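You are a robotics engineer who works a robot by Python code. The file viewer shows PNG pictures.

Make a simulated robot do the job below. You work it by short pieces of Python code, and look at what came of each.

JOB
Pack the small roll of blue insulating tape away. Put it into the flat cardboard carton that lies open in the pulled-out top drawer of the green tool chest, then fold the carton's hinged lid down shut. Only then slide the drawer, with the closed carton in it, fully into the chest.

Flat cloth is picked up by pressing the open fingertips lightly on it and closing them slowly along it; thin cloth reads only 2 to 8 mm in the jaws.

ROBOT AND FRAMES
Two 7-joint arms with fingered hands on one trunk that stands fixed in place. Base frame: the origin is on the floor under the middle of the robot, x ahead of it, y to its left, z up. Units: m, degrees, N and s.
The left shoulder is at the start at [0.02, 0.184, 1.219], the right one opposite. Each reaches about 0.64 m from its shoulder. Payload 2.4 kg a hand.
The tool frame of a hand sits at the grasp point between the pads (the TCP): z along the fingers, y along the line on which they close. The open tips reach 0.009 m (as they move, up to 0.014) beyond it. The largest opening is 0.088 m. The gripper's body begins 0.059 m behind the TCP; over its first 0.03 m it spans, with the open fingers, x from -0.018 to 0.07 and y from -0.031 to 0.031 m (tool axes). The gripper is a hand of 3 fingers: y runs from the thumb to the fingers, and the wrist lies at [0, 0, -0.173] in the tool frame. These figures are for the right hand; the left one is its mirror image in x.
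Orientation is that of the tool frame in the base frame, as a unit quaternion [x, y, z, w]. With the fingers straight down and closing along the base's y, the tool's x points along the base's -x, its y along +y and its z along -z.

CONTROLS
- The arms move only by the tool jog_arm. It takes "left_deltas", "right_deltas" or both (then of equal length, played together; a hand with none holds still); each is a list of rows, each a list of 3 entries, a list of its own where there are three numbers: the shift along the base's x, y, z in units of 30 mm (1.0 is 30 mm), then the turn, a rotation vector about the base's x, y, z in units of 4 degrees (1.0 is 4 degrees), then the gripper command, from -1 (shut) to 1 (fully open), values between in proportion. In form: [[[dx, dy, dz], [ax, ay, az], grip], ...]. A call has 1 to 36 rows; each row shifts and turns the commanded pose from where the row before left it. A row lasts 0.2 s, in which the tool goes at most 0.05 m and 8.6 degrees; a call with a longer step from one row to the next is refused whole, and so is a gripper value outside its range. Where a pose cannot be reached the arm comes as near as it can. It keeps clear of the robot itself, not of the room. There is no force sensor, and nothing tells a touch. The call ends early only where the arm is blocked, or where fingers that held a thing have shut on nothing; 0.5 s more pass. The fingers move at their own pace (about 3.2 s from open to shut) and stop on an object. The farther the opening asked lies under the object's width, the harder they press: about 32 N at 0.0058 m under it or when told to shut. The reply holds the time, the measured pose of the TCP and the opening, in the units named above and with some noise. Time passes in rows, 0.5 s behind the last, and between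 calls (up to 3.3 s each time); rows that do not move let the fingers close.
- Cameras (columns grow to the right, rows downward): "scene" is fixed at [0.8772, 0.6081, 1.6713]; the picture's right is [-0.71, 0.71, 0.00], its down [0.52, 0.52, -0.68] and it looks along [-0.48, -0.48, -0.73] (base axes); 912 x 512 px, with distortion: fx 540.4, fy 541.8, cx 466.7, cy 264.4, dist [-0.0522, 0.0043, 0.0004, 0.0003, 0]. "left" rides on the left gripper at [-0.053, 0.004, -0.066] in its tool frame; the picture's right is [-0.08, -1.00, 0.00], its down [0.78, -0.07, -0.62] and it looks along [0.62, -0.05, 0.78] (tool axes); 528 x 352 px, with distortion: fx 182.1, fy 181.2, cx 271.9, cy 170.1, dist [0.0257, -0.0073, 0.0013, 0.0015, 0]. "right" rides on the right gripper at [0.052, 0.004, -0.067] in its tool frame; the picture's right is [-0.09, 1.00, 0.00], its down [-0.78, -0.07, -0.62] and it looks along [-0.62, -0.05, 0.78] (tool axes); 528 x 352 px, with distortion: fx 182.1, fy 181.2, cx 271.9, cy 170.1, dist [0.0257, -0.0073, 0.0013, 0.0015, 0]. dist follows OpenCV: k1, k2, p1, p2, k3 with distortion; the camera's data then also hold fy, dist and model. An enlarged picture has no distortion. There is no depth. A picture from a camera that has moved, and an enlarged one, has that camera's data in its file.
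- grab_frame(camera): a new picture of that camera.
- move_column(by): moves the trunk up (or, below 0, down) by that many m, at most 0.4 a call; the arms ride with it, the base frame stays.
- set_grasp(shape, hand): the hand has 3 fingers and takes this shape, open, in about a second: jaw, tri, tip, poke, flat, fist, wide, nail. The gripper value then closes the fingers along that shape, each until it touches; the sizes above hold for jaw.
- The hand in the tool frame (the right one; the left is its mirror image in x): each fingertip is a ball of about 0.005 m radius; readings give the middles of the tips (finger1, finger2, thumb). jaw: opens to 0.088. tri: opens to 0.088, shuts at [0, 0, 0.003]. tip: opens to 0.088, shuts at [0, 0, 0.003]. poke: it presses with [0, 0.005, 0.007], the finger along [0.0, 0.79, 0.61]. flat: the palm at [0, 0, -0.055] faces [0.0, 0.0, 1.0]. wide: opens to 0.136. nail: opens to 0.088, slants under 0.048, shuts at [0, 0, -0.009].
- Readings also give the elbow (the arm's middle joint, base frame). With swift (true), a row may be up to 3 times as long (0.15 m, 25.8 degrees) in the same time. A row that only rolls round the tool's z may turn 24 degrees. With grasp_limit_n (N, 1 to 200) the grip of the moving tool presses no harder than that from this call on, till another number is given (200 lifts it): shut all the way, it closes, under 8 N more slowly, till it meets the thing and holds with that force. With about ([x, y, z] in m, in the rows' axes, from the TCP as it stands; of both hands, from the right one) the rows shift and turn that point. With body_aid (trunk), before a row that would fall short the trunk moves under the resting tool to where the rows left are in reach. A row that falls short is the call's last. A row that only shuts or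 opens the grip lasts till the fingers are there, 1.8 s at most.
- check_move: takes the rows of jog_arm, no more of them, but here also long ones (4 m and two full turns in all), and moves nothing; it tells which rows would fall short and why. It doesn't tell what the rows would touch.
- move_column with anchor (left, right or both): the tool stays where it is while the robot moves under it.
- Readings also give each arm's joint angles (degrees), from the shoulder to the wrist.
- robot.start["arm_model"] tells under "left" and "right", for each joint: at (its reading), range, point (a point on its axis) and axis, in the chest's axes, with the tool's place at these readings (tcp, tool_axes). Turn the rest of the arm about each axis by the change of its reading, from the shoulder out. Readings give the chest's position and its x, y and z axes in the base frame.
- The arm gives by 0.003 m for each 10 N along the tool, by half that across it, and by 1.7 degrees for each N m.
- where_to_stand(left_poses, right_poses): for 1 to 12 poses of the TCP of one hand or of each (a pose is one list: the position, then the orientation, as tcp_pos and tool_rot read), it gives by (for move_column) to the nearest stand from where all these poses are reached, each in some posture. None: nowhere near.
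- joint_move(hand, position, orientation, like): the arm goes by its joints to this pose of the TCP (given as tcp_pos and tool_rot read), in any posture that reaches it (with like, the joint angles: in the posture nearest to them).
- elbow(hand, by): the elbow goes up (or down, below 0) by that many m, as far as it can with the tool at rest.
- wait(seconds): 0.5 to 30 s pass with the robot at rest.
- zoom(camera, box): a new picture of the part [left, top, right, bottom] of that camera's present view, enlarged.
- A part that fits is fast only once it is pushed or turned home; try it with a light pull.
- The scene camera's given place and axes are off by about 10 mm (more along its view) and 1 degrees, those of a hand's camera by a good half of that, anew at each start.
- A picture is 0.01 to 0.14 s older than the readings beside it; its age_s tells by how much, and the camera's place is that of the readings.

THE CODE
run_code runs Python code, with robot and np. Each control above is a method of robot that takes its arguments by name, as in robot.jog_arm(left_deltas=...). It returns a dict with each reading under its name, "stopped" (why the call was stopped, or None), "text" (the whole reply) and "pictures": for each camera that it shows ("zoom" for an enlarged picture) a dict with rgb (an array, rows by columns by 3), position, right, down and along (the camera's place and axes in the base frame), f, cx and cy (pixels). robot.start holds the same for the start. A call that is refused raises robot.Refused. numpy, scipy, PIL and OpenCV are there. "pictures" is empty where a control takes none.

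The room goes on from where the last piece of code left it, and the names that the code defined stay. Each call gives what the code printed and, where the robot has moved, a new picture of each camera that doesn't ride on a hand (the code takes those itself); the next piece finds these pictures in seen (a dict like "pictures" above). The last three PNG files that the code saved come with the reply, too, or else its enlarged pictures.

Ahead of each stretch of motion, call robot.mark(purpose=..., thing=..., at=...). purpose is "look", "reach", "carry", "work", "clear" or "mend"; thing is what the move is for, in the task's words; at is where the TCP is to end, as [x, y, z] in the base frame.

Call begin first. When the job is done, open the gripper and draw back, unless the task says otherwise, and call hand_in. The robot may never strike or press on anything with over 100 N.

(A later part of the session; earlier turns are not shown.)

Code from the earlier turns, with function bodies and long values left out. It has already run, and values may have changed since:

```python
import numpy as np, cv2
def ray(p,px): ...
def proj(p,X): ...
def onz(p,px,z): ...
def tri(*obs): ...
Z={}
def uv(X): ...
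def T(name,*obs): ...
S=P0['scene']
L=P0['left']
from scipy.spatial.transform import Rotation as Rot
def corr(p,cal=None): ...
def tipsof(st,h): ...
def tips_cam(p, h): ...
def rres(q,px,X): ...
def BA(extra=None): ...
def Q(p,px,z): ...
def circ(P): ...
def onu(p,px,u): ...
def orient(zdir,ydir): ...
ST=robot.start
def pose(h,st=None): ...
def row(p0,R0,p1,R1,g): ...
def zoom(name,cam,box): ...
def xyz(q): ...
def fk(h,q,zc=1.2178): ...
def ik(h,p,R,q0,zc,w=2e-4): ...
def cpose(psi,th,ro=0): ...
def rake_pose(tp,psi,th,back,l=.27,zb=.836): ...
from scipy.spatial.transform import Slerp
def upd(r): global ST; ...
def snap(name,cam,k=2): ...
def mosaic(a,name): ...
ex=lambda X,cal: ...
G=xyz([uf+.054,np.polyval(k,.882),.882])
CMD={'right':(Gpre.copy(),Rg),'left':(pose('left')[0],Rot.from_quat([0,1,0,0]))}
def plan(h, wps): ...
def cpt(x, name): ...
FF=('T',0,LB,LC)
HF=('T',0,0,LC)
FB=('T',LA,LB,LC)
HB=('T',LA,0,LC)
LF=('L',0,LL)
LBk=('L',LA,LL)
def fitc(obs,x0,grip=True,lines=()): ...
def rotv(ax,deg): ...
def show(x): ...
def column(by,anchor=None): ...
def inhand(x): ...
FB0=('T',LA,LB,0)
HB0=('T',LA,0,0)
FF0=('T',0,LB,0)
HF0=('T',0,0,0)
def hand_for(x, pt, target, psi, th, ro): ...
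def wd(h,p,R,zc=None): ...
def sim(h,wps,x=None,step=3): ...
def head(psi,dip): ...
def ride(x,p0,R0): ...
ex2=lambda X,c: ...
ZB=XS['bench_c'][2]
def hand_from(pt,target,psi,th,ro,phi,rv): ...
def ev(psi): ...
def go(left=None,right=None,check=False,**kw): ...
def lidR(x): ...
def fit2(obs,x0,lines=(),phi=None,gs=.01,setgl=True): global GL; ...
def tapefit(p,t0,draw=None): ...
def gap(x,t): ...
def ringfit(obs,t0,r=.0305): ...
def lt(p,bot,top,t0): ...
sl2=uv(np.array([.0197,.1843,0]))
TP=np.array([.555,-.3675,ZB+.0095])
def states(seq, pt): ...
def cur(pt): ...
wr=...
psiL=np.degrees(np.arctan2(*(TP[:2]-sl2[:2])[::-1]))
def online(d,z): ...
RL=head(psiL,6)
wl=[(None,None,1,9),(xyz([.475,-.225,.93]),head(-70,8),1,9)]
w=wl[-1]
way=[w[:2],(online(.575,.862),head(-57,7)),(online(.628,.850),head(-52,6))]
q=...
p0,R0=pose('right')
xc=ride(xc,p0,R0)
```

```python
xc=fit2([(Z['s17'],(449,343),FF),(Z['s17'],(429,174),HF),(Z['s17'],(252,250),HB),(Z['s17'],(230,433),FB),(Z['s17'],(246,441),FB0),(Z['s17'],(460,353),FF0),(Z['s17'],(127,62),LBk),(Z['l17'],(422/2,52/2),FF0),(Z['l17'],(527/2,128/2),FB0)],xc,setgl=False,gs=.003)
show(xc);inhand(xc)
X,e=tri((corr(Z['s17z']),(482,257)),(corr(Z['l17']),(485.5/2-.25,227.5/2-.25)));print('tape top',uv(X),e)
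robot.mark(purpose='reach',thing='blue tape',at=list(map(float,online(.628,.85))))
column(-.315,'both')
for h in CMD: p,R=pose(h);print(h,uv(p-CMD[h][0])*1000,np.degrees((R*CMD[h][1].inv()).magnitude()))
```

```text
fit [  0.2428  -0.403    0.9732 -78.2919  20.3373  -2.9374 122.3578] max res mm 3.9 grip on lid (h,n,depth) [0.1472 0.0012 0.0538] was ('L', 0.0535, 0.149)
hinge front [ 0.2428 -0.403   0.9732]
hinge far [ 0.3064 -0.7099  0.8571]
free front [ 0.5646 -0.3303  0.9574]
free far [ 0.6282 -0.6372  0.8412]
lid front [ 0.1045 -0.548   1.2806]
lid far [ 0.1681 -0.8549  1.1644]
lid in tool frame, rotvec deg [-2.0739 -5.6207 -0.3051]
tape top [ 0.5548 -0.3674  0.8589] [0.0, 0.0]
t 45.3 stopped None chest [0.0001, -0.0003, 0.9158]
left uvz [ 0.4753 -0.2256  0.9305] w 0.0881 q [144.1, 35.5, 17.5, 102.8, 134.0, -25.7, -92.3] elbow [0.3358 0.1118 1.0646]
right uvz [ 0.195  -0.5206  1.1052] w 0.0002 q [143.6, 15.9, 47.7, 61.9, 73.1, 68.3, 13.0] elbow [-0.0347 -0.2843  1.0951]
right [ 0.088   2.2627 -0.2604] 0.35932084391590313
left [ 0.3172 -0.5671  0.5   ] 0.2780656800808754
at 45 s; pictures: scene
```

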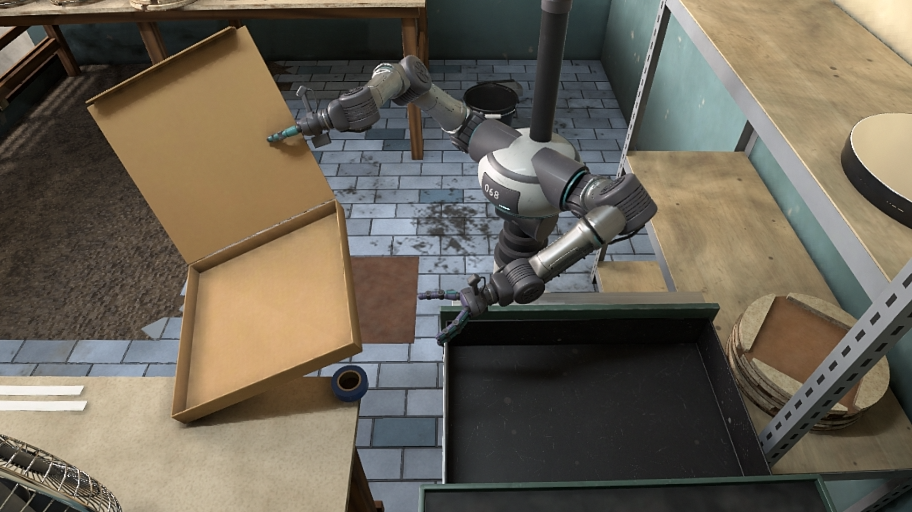

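```python
TP=np.array([.5548,-.3674,.8495])
for psi,dip in [(-54,8),(-52,7),(-56,8)]:
  for d in [.627,.630]:
    w=[(online(.575,.857),head(-60,11),1,7),(online(d,.850),head(psi,dip),1,5)]
    print(psi,dip,d,wd('left',*w[-1][:2]),robot.check_move(left_deltas=plan('left',w)[0])['text'].split('\n')[0])
w=[(online(.575,.857),head(-60,11),1,7),(online(.628,.850),head(-54,8),1,5)];sim('left',w,step=1)
```

```text
-54 8 0.627 0.457 every row is in reach
-54 8 0.63 0.46 every row is in reach
-52 7 0.627 0.457 every row is in reach
-52 7 0.63 0.46 every row is in reach
-56 8 0.627 0.458 every row is in reach
-56 8 0.63 0.461 every row is in reach
0 [ 0.481 -0.239  0.92 ] 0.337 [140.  32.  18. 100. 138. -28. -93.] 0.0 elbow [0.337 0.092 1.06 ]
1 [ 0.487 -0.253  0.909] 0.348 [137.  28.  18.  96. 141. -29. -93.] 0.0 elbow [0.337 0.073 1.055]
2 [ 0.493 -0.267  0.899] 0.359 [133.  25.  19.  92. 144. -29. -93.] 0.0 elbow [0.337 0.054 1.048]
3 [ 0.499 -0.28   0.888] 0.37 [129.  21.  19.  87. 147. -29. -93.] 0.0 elbow [0.336 0.036 1.04 ]
4 [ 0.505 -0.294  0.878] 0.383 [125.  18.  19.  82. 150. -29. -93.] 0.0 elbow [0.334 0.019 1.029]
5 [ 0.51  -0.308  0.867] 0.396 [122.  15.  19.  76. 153. -27. -93.] 0.0 elbow [0.332 0.003 1.017]
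6 [ 0.516 -0.322  0.857] 0.409 [117.  11.  19.  69. 155. -26. -92.] 0.0 elbow [ 0.329 -0.013  1.003]
7 [ 0.523 -0.33   0.856] 0.419 [115.  10.  19.  64. 157. -24. -92.] 0.0 elbow [ 0.327 -0.021  0.993]
8 [ 0.53  -0.338  0.854] 0.428 [112.   8.  19.  58. 158. -22. -92.] 0.0 elbow [ 0.325 -0.03   0.981]
9 [ 0.537 -0.346  0.853] 0.438 [108.   6.  19.  51. 159. -20. -92.] 0.0 elbow [ 0.323 -0.038  0.968]
10 [ 0.544 -0.354  0.851] 0.448 [104.   4.  19.  42. 160. -17. -91.] 0.0 elbow [ 0.32  -0.046  0.95 ]
11 [ 0.551 -0.362  0.85 ] 0.458 [ 98.   2.  21.  29. 157. -11. -90.] 0.0 elbow [ 0.314 -0.055  0.925]
at 45 s; pictures: scene
```

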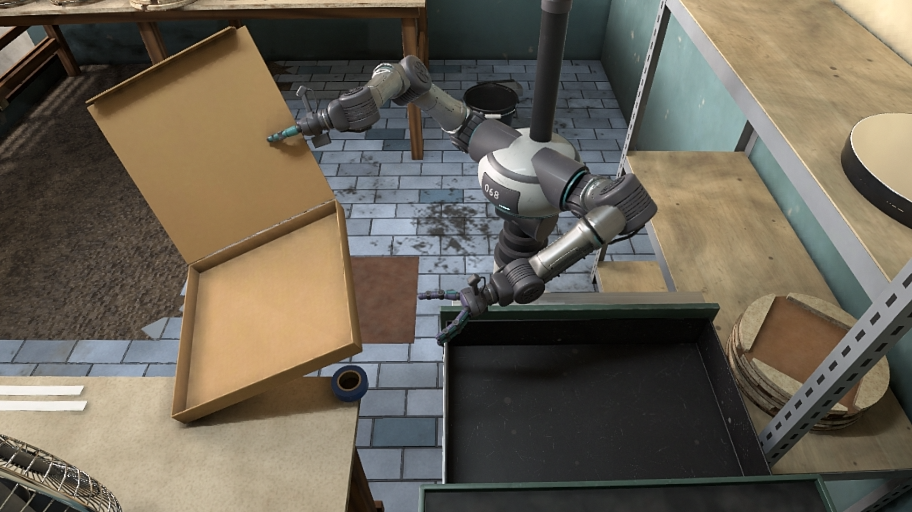

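```python
go(left=[(online(.575,.857),head(-60,11),1,7),(online(.592,.854),head(-58,10),1,2)])
snap('l18','left');zoom('s18','scene',[320,270,530,420])
print([uv(x) for x in tipsof(ST,'left')]);print(proj(corr(Z['s18']),tipsof(ST,'left')));print(proj(corr(Z['l18']),xyz([.5548,-.3674,.8589]))*2)
```

```text
t 47.6 stopped None chest [0.0002, -0.0003, 0.9159]
left uvz [ 0.5262 -0.3349  0.8539] w 0.0881 q [113.2, 7.7, 17.0, 60.4, 157.2, -24.2, -90.1] elbow [ 0.3269 -0.0264  0.9854]
right uvz [ 0.1937 -0.5201  1.106 ] w 0.0003 q [143.6, 16.0, 47.7, 62.1, 73.1, 68.3, 13.0] elbow [-0.0402 -0.291   1.0931]
left err mm [-1.1276  0.0484 -0.1   ] deg 0.3
[array([ 0.5699, -0.3122,  0.8619]), array([ 0.5692, -0.3092,  0.8458]), array([ 0.486 , -0.3635,  0.8528])]
[[303.7405 398.9671]
 [313.4867 414.2975]
 [223.4594 269.2708]]
[[501.617  197.2217]]
at 48 s; pictures: scene, l18.png, s18.png
```

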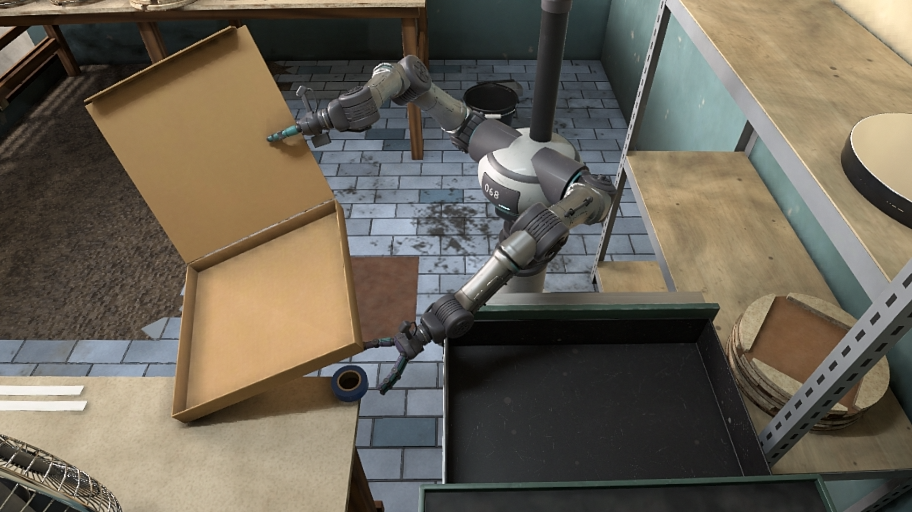

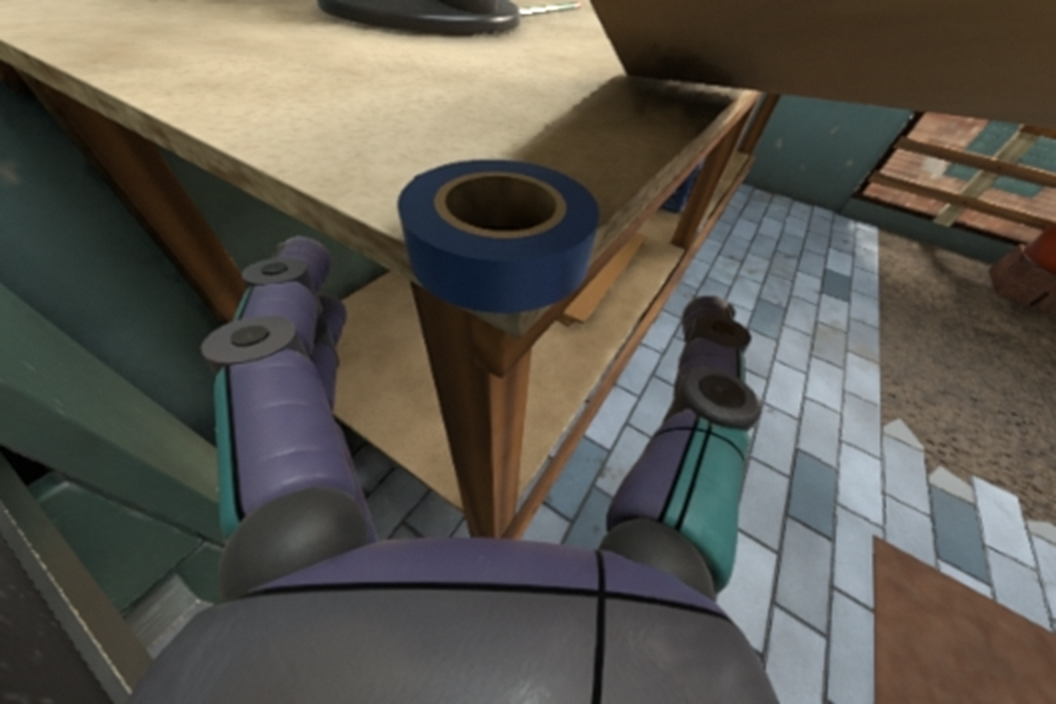

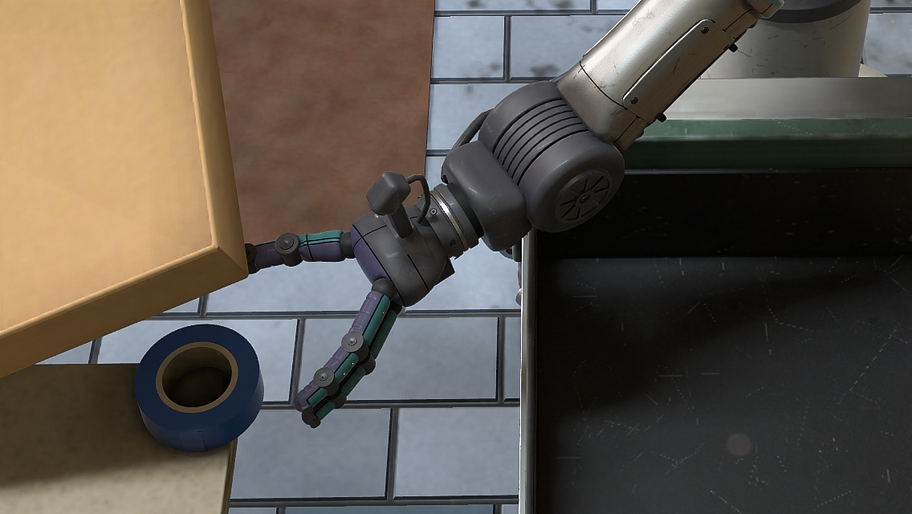

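```python
X,e=tri((corr(Z['s17z']),(482,257)),(corr(Z['l18']),(500/2-.25,201/2-.25)));print('tape top',uv(X),e)
go(left=[(online(.618,.850),head(-55,8),.9,3),(online(.630,.849),head(-53,7),.8,3),(None,None,.8,1),(None,None,-1,2)],grasp_limit_n=12)
snap('l19','left');zoom('s19','scene',[310,320,450,420])
print(ST['left_fingertips'],[uv(x) for x in tipsof(ST,'left')])
```

```text
tape top [ 0.5548 -0.3671  0.8582] [0.0006, 0.0006]
t 51.0 stopped None chest [0.0001, -0.0003, 0.9159]
left uvz [ 0.5525 -0.3637  0.8476] w 0.0552 q [96.6, -0.1, 15.9, 26.4, 161.4, -11.4, -88.3] elbow [ 0.3067 -0.0606  0.9174]
right uvz [ 0.1938 -0.5199  1.1059] w 0.0003 q [143.6, 16.0, 47.7, 62.1, 73.1, 68.3, 13.0] elbow [-0.0429 -0.2861  1.0953]
left err mm [ 0.5148  0.2392 -1.4   ] deg 0.4
[[-0.0076, 0.0317, 0.0034], [0.0079, 0.032, 0.0039], [0.0004, -0.0349, 0.003]] [array([ 0.5803, -0.3479,  0.8547]), array([ 0.5797, -0.3466,  0.8393]), array([ 0.5265, -0.3871,  0.8468])]
at 51 s; pictures: scene, l19.png, s19.png
```

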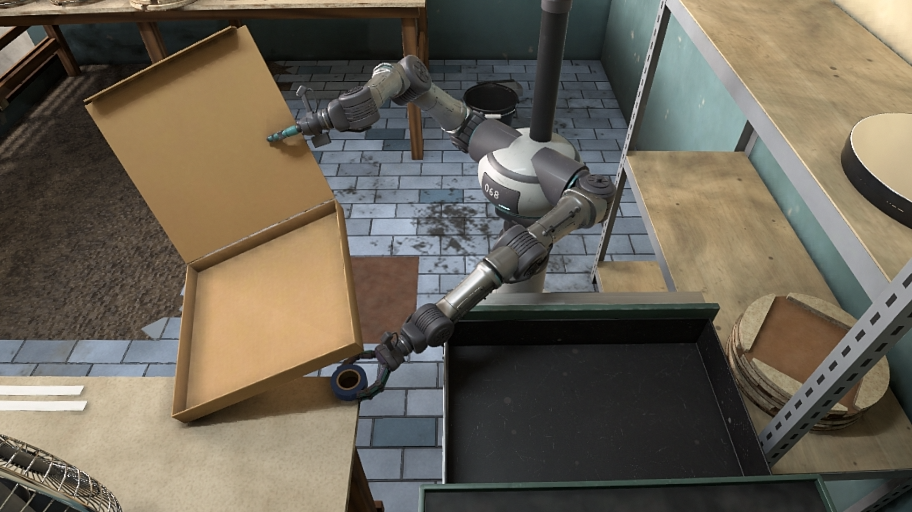

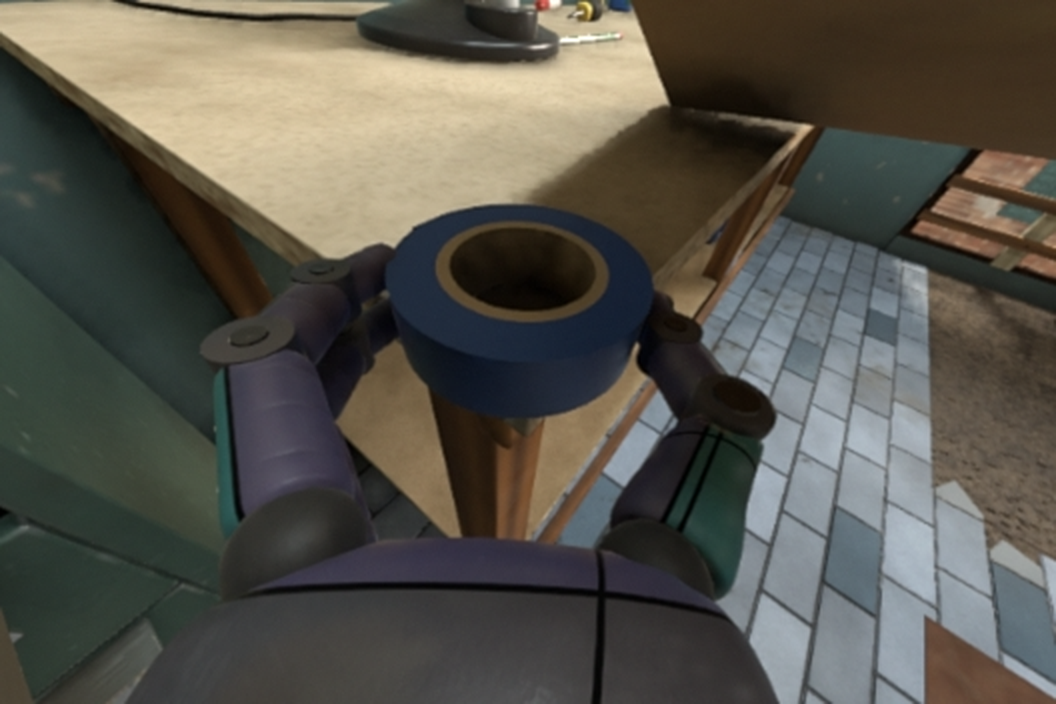

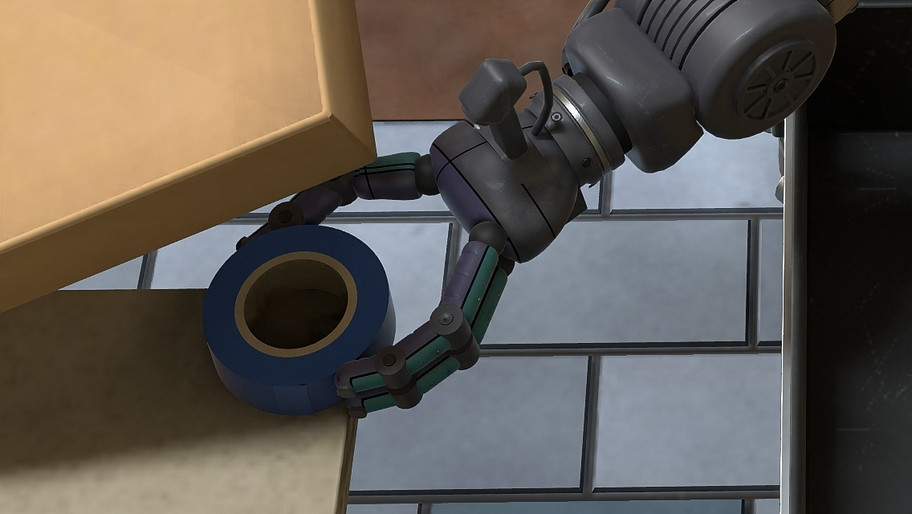

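```python
robot.mark(purpose='carry',thing='blue tape',at=list(map(float,xyz([.53,.0,.735]))))
go(left=[(online(.628,.858),head(-53.5,7),-1,2)])
snap('l20','left');print(ST['left_fingertips'])
```

```text
t 51.9 stopped None chest [0.0002, -0.0003, 0.9159]
left uvz [ 0.5508 -0.3625  0.8556] w 0.0544 q [99.9, 0.9, 15.9, 31.5, 161.4, -13.4, -88.2] elbow [ 0.3108 -0.0547  0.934 ]
right uvz [ 0.1937 -0.52    1.1059] w 0.0003 q [143.6, 16.0, 47.7, 62.1, 73.1, 68.3, 13.0] elbow [-0.0414 -0.2847  1.0947]
left err mm [ 0.112  -0.1541 -2.4   ] deg 0.2
[[-0.0076, 0.0317, 0.0034], [0.0079, 0.032, 0.0039], [0.0004, -0.0349, 0.003]]
at 52 s; pictures: scene, l20.png
```

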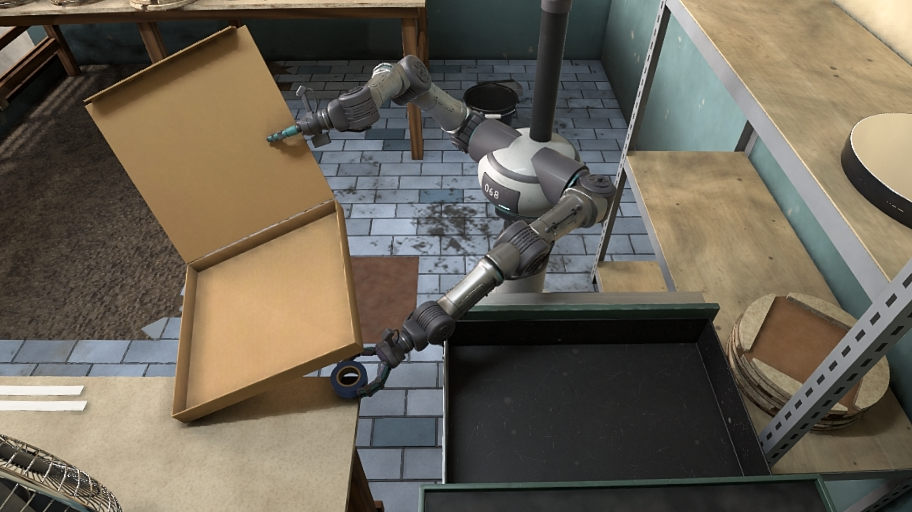

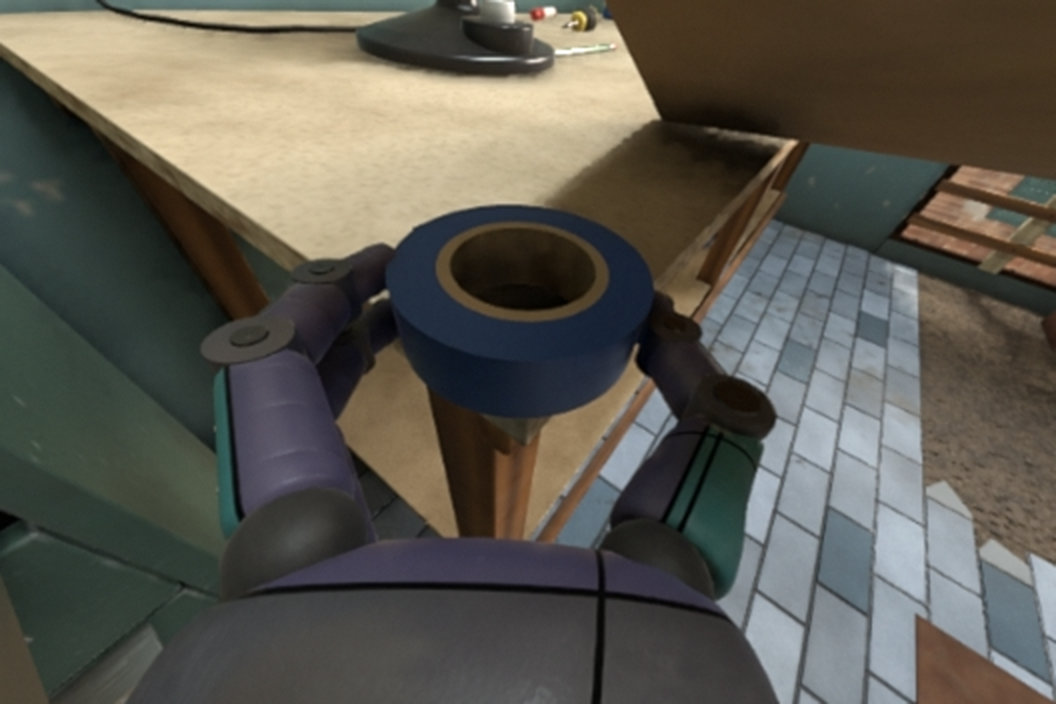

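```python
print('shelf corner',uv(tri((corr(S),(627,152)),(corr(L),(637/2,441/2)))[0]),'upper',uv(tri((corr(S),(661,0)),(corr(S),(661,0)))[0]) if 0 else '')
wl=[(online(.57,.868),head(-60,10),-1,3),(xyz([.485,-.22,.91]),head(-70,12),-1,4),(xyz([.50,-.02,.94]),head(-65,20),-1,6)]
sim('left',wl,step=2);go(left=wl,check=True)
```

```text
shelf corner [-0.3928  0.361   0.6595] upper 
1 [ 0.526 -0.333  0.865] 0.421 [115.   7.  16.  62. 158. -25. -90.] 0.0 elbow [ 0.321 -0.027  0.995]
3 [ 0.506 -0.294  0.878] 0.383 [126.  16.  17.  81. 149. -29. -90.] 0.0 elbow [0.33  0.015 1.033]
5 [ 0.492 -0.245  0.899] 0.349 [137.  29.  16.  95. 136. -27. -89.] 0.0 elbow [0.337 0.076 1.055]
7 [ 0.488 -0.187  0.915] 0.32 [149.  42.  12. 106. 125. -19. -88.] 0.0 elbow [0.336 0.144 1.06 ]
9 [ 0.493 -0.12   0.925] 0.301 [167.  58.   5. 112. 116.  -3. -90.] 0.0 elbow [0.326 0.221 1.035]
11 [ 0.498 -0.053  0.935] 0.296 [170.  97.  33. 114.  92.  43. -88.] 0.0 elbow [0.328 0.271 0.899]
12 [ 0.5  -0.02  0.94] 0.298 [170. 104.  43. 113.  93.  55. -94.] 0.0 elbow [0.321 0.275 0.874]
every row is in reach
left fingertips at the last pose, as now bent (base frame): [[0.384, 0.367, 0.946], [0.379, 0.369, 0.931], [0.358, 0.306, 0.939]]
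at 52 s; pictures: scene
```

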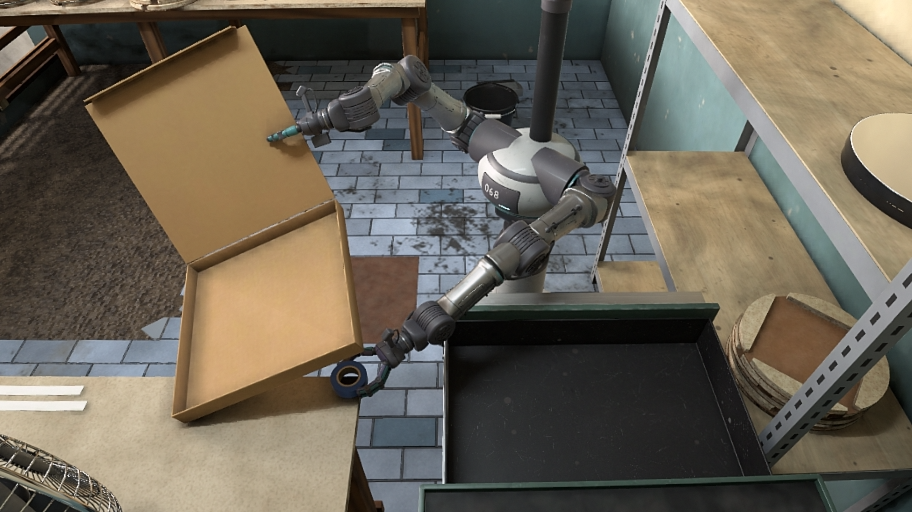

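```python
print('shelf foot',Q(Z['s_drawer'],(452,134),0),Q(Z['r1'],(445/2,575/2),0))
def simq(h,q,way,zc,n=4):
    for (a,Ra),(b,Rb) in zip(way,way[1:]):
        sl_=Slerp([0,1],Rot.concatenate([Ra,Rb]))
        for i,s in enumerate(np.linspace(0,1,2*n+1)[1:]):
            q,e=ik(h,a+(b-a)*s,sl_(s),q,zc);P=fk(h,q,zc)[2]
            if i%2: print(uv(a+(b-a)*s).round(3),q.round(0),round(e,4),wd(h,a+(b-a)*s,sl_(s),zc),'elbow',uv(P[3]).round(3),'wrist',uv(P[5]).round(3))
    return q
wl=wl[:2];q=simq('left',np.array(ST['left_joint angles']),[CMD['left']]+[w[:2] for w in wl],.916,1)
for zc_ in np.linspace(.916,1.05,5): q,e=ik('left',*wl[-1][:2],q,zc_)
WAIT=(xyz([.56,.235,.87]),head(-22,30))
q=simq('left',q,[wl[-1][:2],(xyz([.54,.02,.90]),head(-48,20)),WAIT,(xyz([.55,.06,.79]),head(-45,35)),(xyz([.55,.02,.73]),head(-48,38))],1.05,3)
```

```text
shelf foot [-0.4222  0.3754  0.    ] [0.6279 0.402  0.    ]
[ 0.513 -0.318  0.868] [120.  10.  16.  72. 156. -28. -90.] 0.0 0.403 elbow [ 0.324 -0.012  1.014] wrist [ 0.428 -0.171  0.898]
[ 0.485 -0.22   0.91 ] [142.  36.  17. 101. 129. -23. -88.] 0.0 0.334 elbow [0.34  0.111 1.057] wrist [ 0.427 -0.061  0.946]
[ 0.503 -0.14   0.907] [127.  44.   6. 107. 129. -44. -99.] 0.0 0.317 elbow [0.371 0.124 1.132] wrist [0.427 0.009 0.95 ]
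[ 0.522 -0.06   0.903] [140.  52. -11. 112. 124. -44. -98.] 0.0 0.301 elbow [0.36  0.174 1.143] wrist [0.428 0.076 0.955]
[0.54 0.02 0.9 ] [152.  54. -31. 112. 117. -45. -90.] 0.0 0.301 elbow [0.344 0.201 1.155] wrist [0.431 0.141 0.959]
[0.547 0.092 0.89 ] [157.  53. -46. 111. 116. -49. -83.] 0.0 0.304 elbow [0.336 0.212 1.162] wrist [0.424 0.193 0.958]
[0.553 0.163 0.88 ] [159.  54. -58. 107. 114. -51. -75.] 0.0 0.317 elbow [0.332 0.22  1.16 ] wrist [0.421 0.243 0.958]
[0.56  0.235 0.87 ] [158.  56. -66.  99. 112. -50. -65.] 0.0 0.34 elbow [0.332 0.23  1.151] wrist [0.421 0.291 0.956]
[0.557 0.177 0.843] [154.  59. -54. 101. 113. -45. -75.] 0.0 0.334 elbow [0.34  0.227 1.137] wrist [0.428 0.249 0.934]
[0.553 0.118 0.817] [147.  64. -38. 100. 113. -38. -84.] 0.0 0.336 elbow [0.349 0.226 1.115] wrist [0.438 0.206 0.912]
[0.55 0.06 0.79] [129.  66. -15.  96. 113. -32. -89.] 0.0 0.347 elbow [0.364 0.209 1.088] wrist [0.45  0.16  0.889]
[0.55  0.047 0.77 ] [116.  63.  -5.  92. 114. -33. -89.] 0.0 0.357 elbow [0.372 0.193 1.074] wrist [0.453 0.147 0.872]
[0.55  0.033 0.75 ] [106.  60.   2.  88. 116. -35. -87.] 0.0 0.368 elbow [0.378 0.174 1.059] wrist [0.456 0.134 0.854]
[0.55 0.02 0.73] [ 98.  55.   6.  83. 117. -35. -85.] 0.0 0.38 elbow [0.382 0.155 1.043] wrist [0.459 0.121 0.837]
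at 52 s; pictures: none, as the robot has not moved
```

```python
go(left=wl)
column(.135,'both')
WAIT=(xyz([.56,.25,.87]),head(-15,30))
wl=[(xyz([.54,.02,.90]),head(-48,20),-1,7),(*WAIT,-1,9)]
xs=[cur(FB0),[.635,-.635,ZB+.003,-77,19,-20,125,-2,-6,-13],[.67,-.55,.885,-66,14,-21,125,-2,-7,-14],[.70,-.22,.90,-32,8,-24,125,-1,-8,-14],[.715,.135,.895,0,0,-27,125,0,-9,-13]]
wr=states(list(zip(xs,[0,5,4,8,10])),FB0)
sim('right',wr,None,3);go(left=wl,right=wr,check=True)
snap('l21','left')
```

```text
t 53.7 stopped None chest [-0.0005, -0.0009, 0.915]
left uvz [ 0.4849 -0.2192  0.9095] w 0.0543 q [142.6, 35.6, 15.8, 100.7, 127.8, -22.7, -86.6] elbow [0.3371 0.1132 1.0561]
right uvz [ 0.1937 -0.5201  1.1058] w 0.0003 q [143.6, 16.0, 47.7, 61.9, 73.2, 68.3, 12.8] elbow [-0.0405 -0.287   1.0971]
left err mm [-0.0662  0.7969 -0.5   ] deg 0.2
t 56.1 stopped None chest [0.0002, 0.0003, 1.0492]
left uvz [ 0.485  -0.2191  0.909 ] w 0.0543 q [116.4, 33.9, 17.2, 95.4, 128.7, -42.6, -95.0] elbow [0.3719 0.0678 1.1178]
right uvz [ 0.1936 -0.5206  1.1044] w 0.0003 q [137.9, 21.3, 39.3, 89.3, 56.2, 69.3, 45.1] elbow [-0.0484 -0.3142  1.2045]
2 [ 0.235 -0.537  1.168] 0.42 [134.  13.  44.  63.  65.  63.  25.] 0.0 elbow [-0.01 -0.3   1.2 ]
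5 [ 0.271 -0.532  1.214] 0.454 [127.   2.  50.  35.  71.  59.   6.] 0.0 elbow [ 0.034 -0.28   1.182]
8 [ 0.284 -0.501  1.237] 0.439 [134.   6.  50.  50.  67.  55.  13.] 0.0 elbow [ 0.01  -0.278  1.206]
11 [ 0.291 -0.45   1.241] 0.404 [142.  13.  52.  72.  60.  51.  22.] 0.0 elbow [-0.028 -0.28   1.228]
14 [ 0.312 -0.399  1.244] 0.386 [145.  15.  55.  80.  55.  44.  26.] 0.0 elbow [-0.039 -0.279  1.234]
17 [ 0.34  -0.345  1.244] 0.379 [143.  13.  59.  83.  48.  39.  30.] 0.0 elbow [-0.031 -0.276  1.233]
20 [ 0.365 -0.288  1.237] 0.374 [140.  10.  65.  85.  38.  38.  36.] 0.0 elbow [-0.014 -0.272  1.227]
23 [ 0.396 -0.228  1.23 ] 0.383 [135.   3.  70.  82.  29.  36.  41.] 0.0 elbow [ 0.016 -0.261  1.214]
26 [ 0.434 -0.165  1.221] 0.406 [128.  -7.  75.  70.  20.  31.  43.] 0.0 elbow [ 0.056 -0.239  1.189]
every row is in reach
left fingertips at the last pose, as now bent (base frame): [[0.209, 0.605, 0.875], [0.202, 0.601, 0.862], [0.238, 0.544, 0.869]]
right fingertips at the last pose, as now bent (base frame): [[0.428, 0.187, 1.228], [0.426, 0.193, 1.213], [0.421, 0.194, 1.223]]
at 56 s; pictures: scene, l21.png
```

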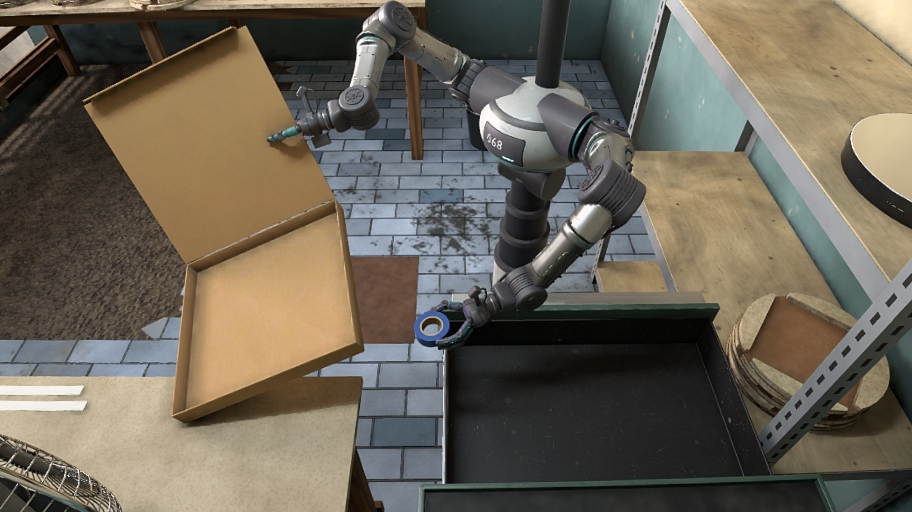

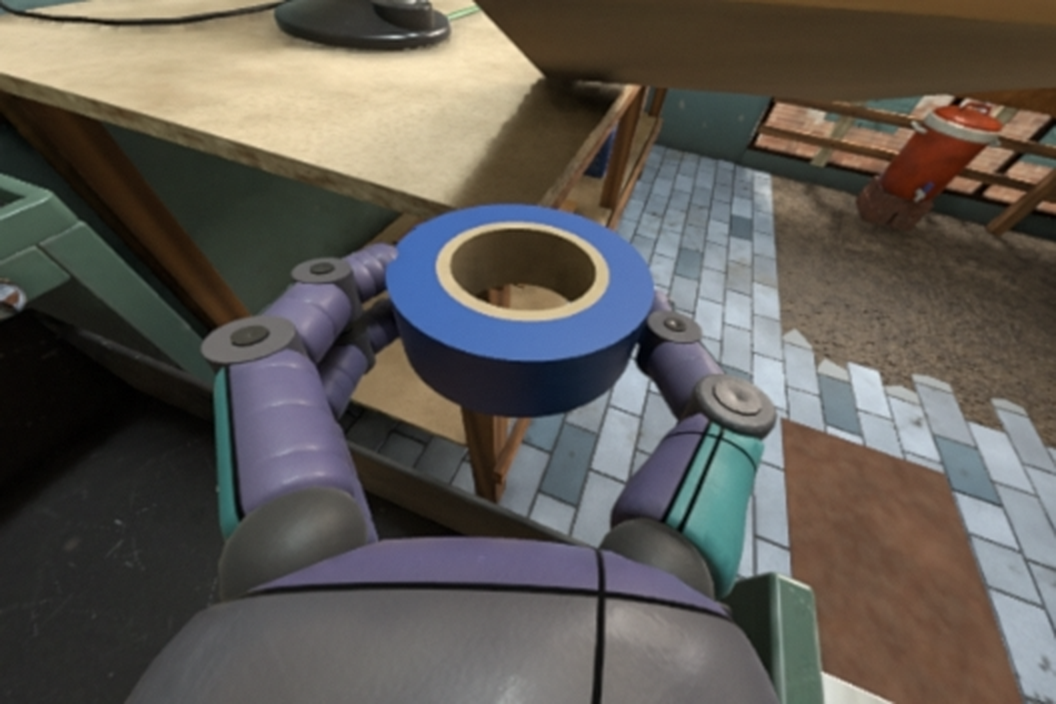

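```python
robot.mark(purpose='carry',thing='cardboard carton (back into the drawer)',at=list(map(float,G)))
go(left=wl,right=wr)
xc=np.r_[0,0,0,xs[-1][3:7]].astype(float);xc[:3]=np.array(xs[-1][:3])-uv(cpt(xc,FB0))
print(ST['right_fingertips'])
zoom('s22','scene',[400,0,800,490]);snap('l22','left');snap('r22','right')
print(proj(corr(Z['s22']),[cpt(xc,n) for n in [FF,HF,HB,FB,LF,LBk]]))
```

```text
t 61.9 stopped None chest [0.0001, 0.0005, 1.049]
left uvz [0.5617 0.2519 0.8709] w 0.0545 q [150.0, 53.1, -64.9, 100.6, 122.0, -54.0, -63.7] elbow [0.3391 0.2102 1.1523]
right uvz [ 0.432  -0.1638  1.2217] w 0.0003 q [130.3, -7.6, 72.8, 70.8, 19.3, 30.3, 45.8] elbow [ 0.0515 -0.2353  1.1952]
left err mm [1.7256 1.8714 0.9   ] deg 0.3
right err mm [-2.2542  1.402   0.346 ] deg 0.3
[[0.0078, 0.0031, 0.0026], [-0.0075, 0.0066, 0.0029], [0.0006, -0.0029, 0.0018]]
[[574.1009 290.8233]
 [414.8475 230.2169]
 [423.6998 415.7489]
 [628.824  467.0907]
 [381.1246  15.9546]
 [376.5973 192.3462]]
at 62 s; pictures: scene, s22.png, l22.png, r22.png
```

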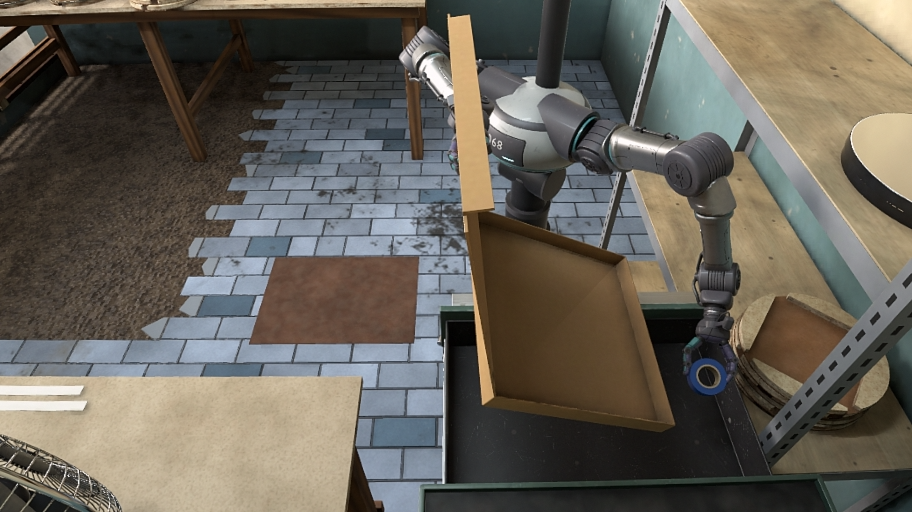

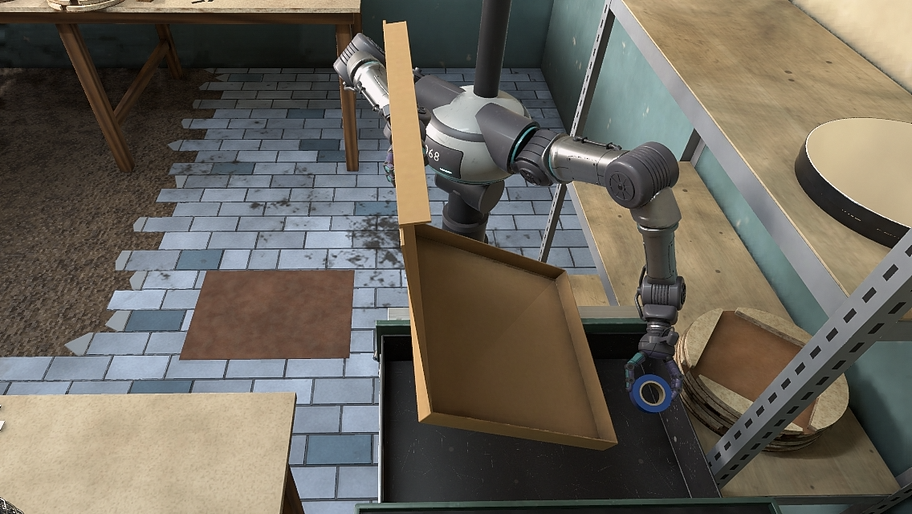

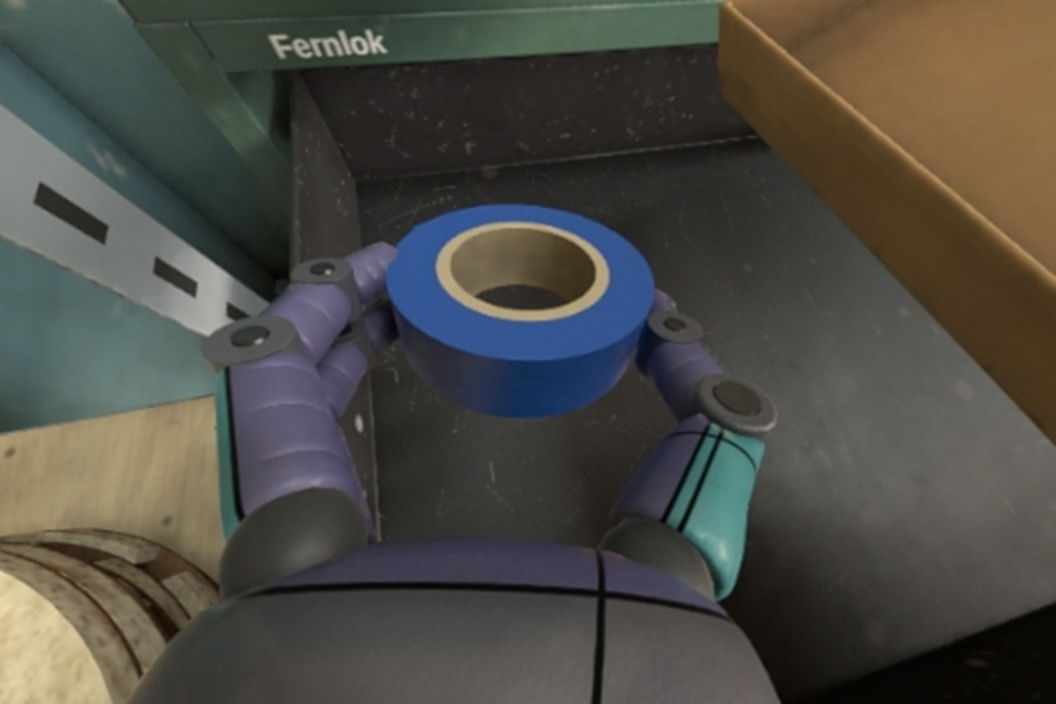

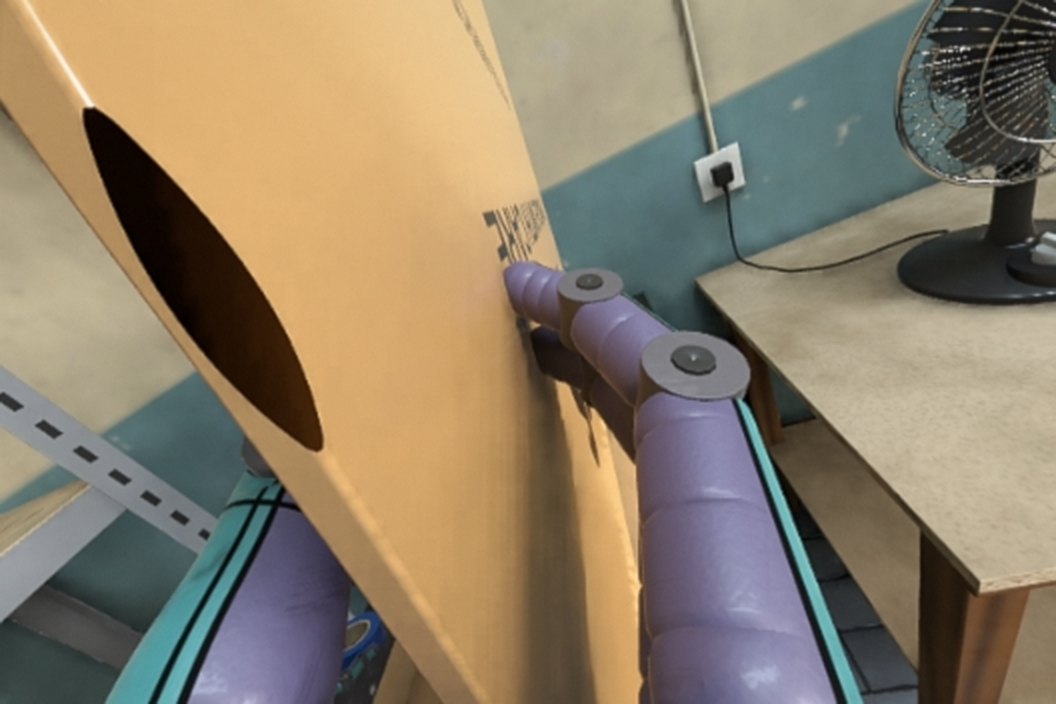

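```python
xc=fit2([(Z['s22'],(565,270),FF),(Z['s22'],(432,413),HB),(Z['s22'],(420,422),HB0),(Z['s22'],(617,443),FB),(Z['s22'],(602,450),FB0),(Z['s22'],(402,246),LBk),(Z['l22'],(724/2,2/2),FB),(Z['l22'],(720/2,92/2),FB0)],xc,lines=[(Z['s22'],(430,224),HF,FF),(Z['s22'],(384,24),LF,LBk),(Z['l22'],(527,445/2),FB0,FF0)],setgl=False,gs=.004,phi=125)
show(xc);inhand(xc)
zoom('s22b','scene',[420,460,520,512])
```

```text
fit [  0.3556  -0.1612   1.0497   2.6263   7.1191 -28.0311 125.5246] max res mm 1.9 grip on lid (h,n,depth) [0.153  0.0014 0.0542] was ('L', 0.0535, 0.149)
hinge front [ 0.3556 -0.1612  1.0497]
hinge far [ 0.687  -0.146   1.0083]
free front [0.3231 0.1291 0.8957]
free far [0.6544 0.1443 0.8543]
lid front [ 0.4021 -0.1881  1.4118]
lid far [ 0.7335 -0.1729  1.3703]
lid in tool frame, rotvec deg [  0.7498 -16.49   -13.2939]
at 62 s; pictures: s22b.png
```

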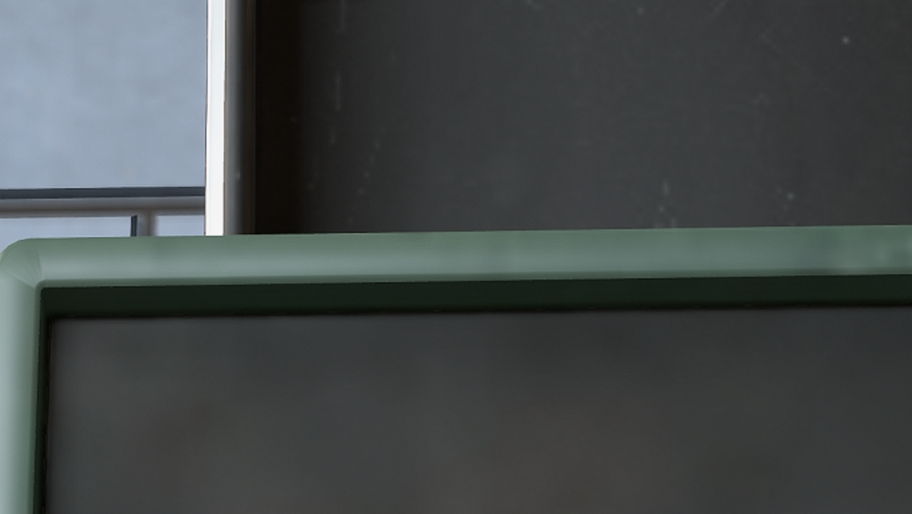

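```python
w=hand_for(xc,FF0,[.392,.14,.872],0,-1,-28);print(uv(w[0]),wd('right',*w))
p0,R0=pose('right');go(right=[(*w,-1,5)]);xc=ride(xc,p0,R0)
zoom('s23','scene',[420,190,720,490]);snap('l23','left')
print(proj(corr(Z['s23']),[cpt(xc,n) for n in [FF,HF,HB,FB,LF,LBk]]))
```

```text
[ 0.4404 -0.1578  1.208 ] 0.406
t 63.4 stopped None chest [0.0001, 0.0006, 1.049]
left uvz [0.5618 0.2519 0.8708] w 0.0545 q [150.0, 53.1, -64.9, 100.6, 122.0, -54.0, -63.7] elbow [0.3391 0.2102 1.1523]
right uvz [ 0.4385 -0.1557  1.2088] w 0.0003 q [122.5, -10.4, 76.1, 71.2, 2.7, 41.8, 52.7] elbow [ 0.0719 -0.2354  1.1661]
right err mm [-1.8235  2.0813  0.7788] deg 0.3
[[ 565.949   166.0997]
 [ 308.1517   65.1835]
 [ 328.3097  370.2328]
 [ 660.2547  456.2621]
 [ 259.0001 -281.8308]
 [ 263.5484    5.2201]]
at 63 s; pictures: scene, s23.png, l23.png
```

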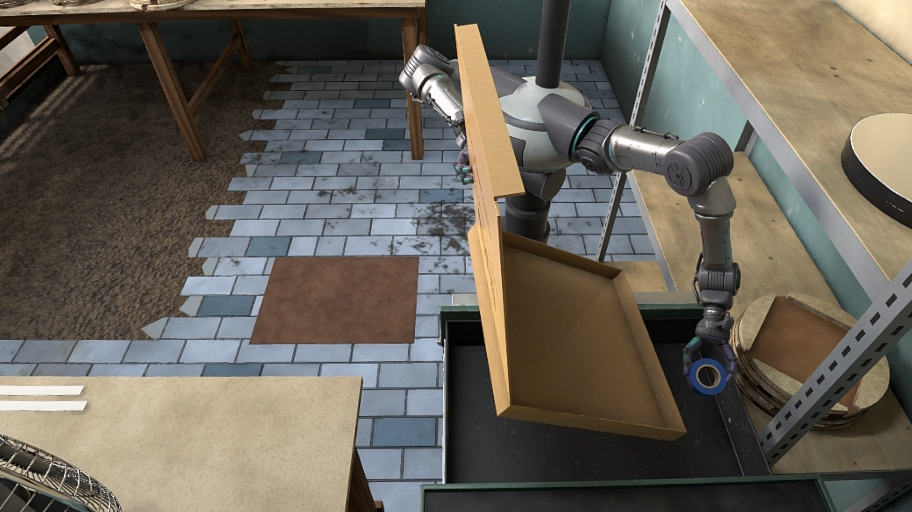

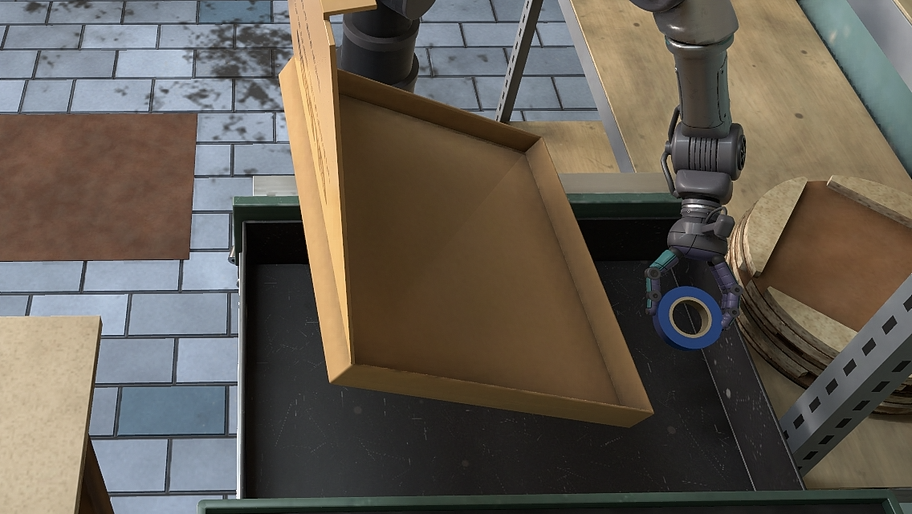

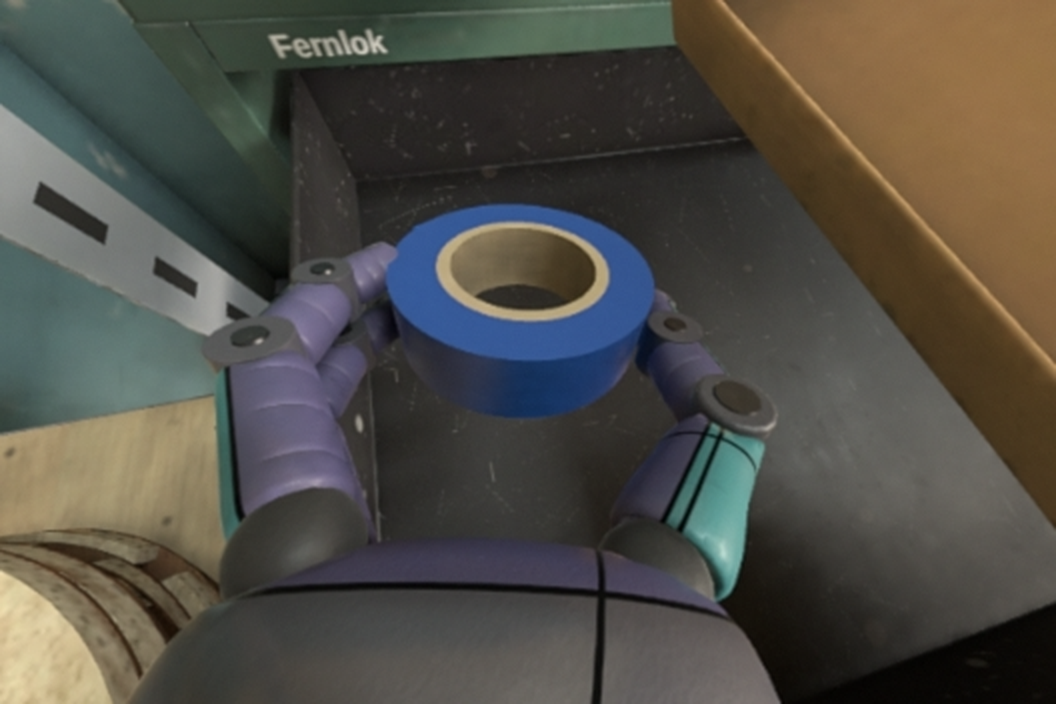

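```python
xc=fit2([(Z['s23'],(542,136),FF),(Z['s23'],(353,364),HB),(Z['s23'],(331,382),HB0),(Z['s23'],(654,413),FB),(Z['s23'],(628,428),FB0),(Z['s23'],(332,45),LBk),(Z['s23'],(279,76),HF0),(Z['l23'],(674/2,42/2),FB0)],xc,lines=[(Z['s23'],(340,69),HF,FF),(Z['l23'],(527,528/2),FB0,FF0)],setgl=False,gs=.004,phi=125)
show(xc);inhand(xc);print(ST['right_fingertips'])
zoom('s23g','scene',[420,100,510,200]);snap('r23','right')
```

```text
fit [  0.3769  -0.1611   1.0326   5.6962   2.351  -28.8097 124.886 ] max res mm 1.1 grip on lid (h,n,depth) [0.1511 0.0004 0.0546] was ('L', 0.0535, 0.149)
hinge front [ 0.3769 -0.1611  1.0326]
hinge far [ 0.7092 -0.1279  1.0189]
free front [0.3417 0.1262 0.8736]
free far [0.674  0.1593 0.8599]
lid front [ 0.3938 -0.1798  1.3979]
lid far [ 0.7262 -0.1466  1.3842]
lid in tool frame, rotvec deg [  5.533  -21.0251 -14.3318]
[[0.0078, 0.0031, 0.0026], [-0.0074, 0.0075, 0.0032], [0.0006, -0.0029, 0.0018]]
at 63 s; pictures: s23g.png, r23.png
```

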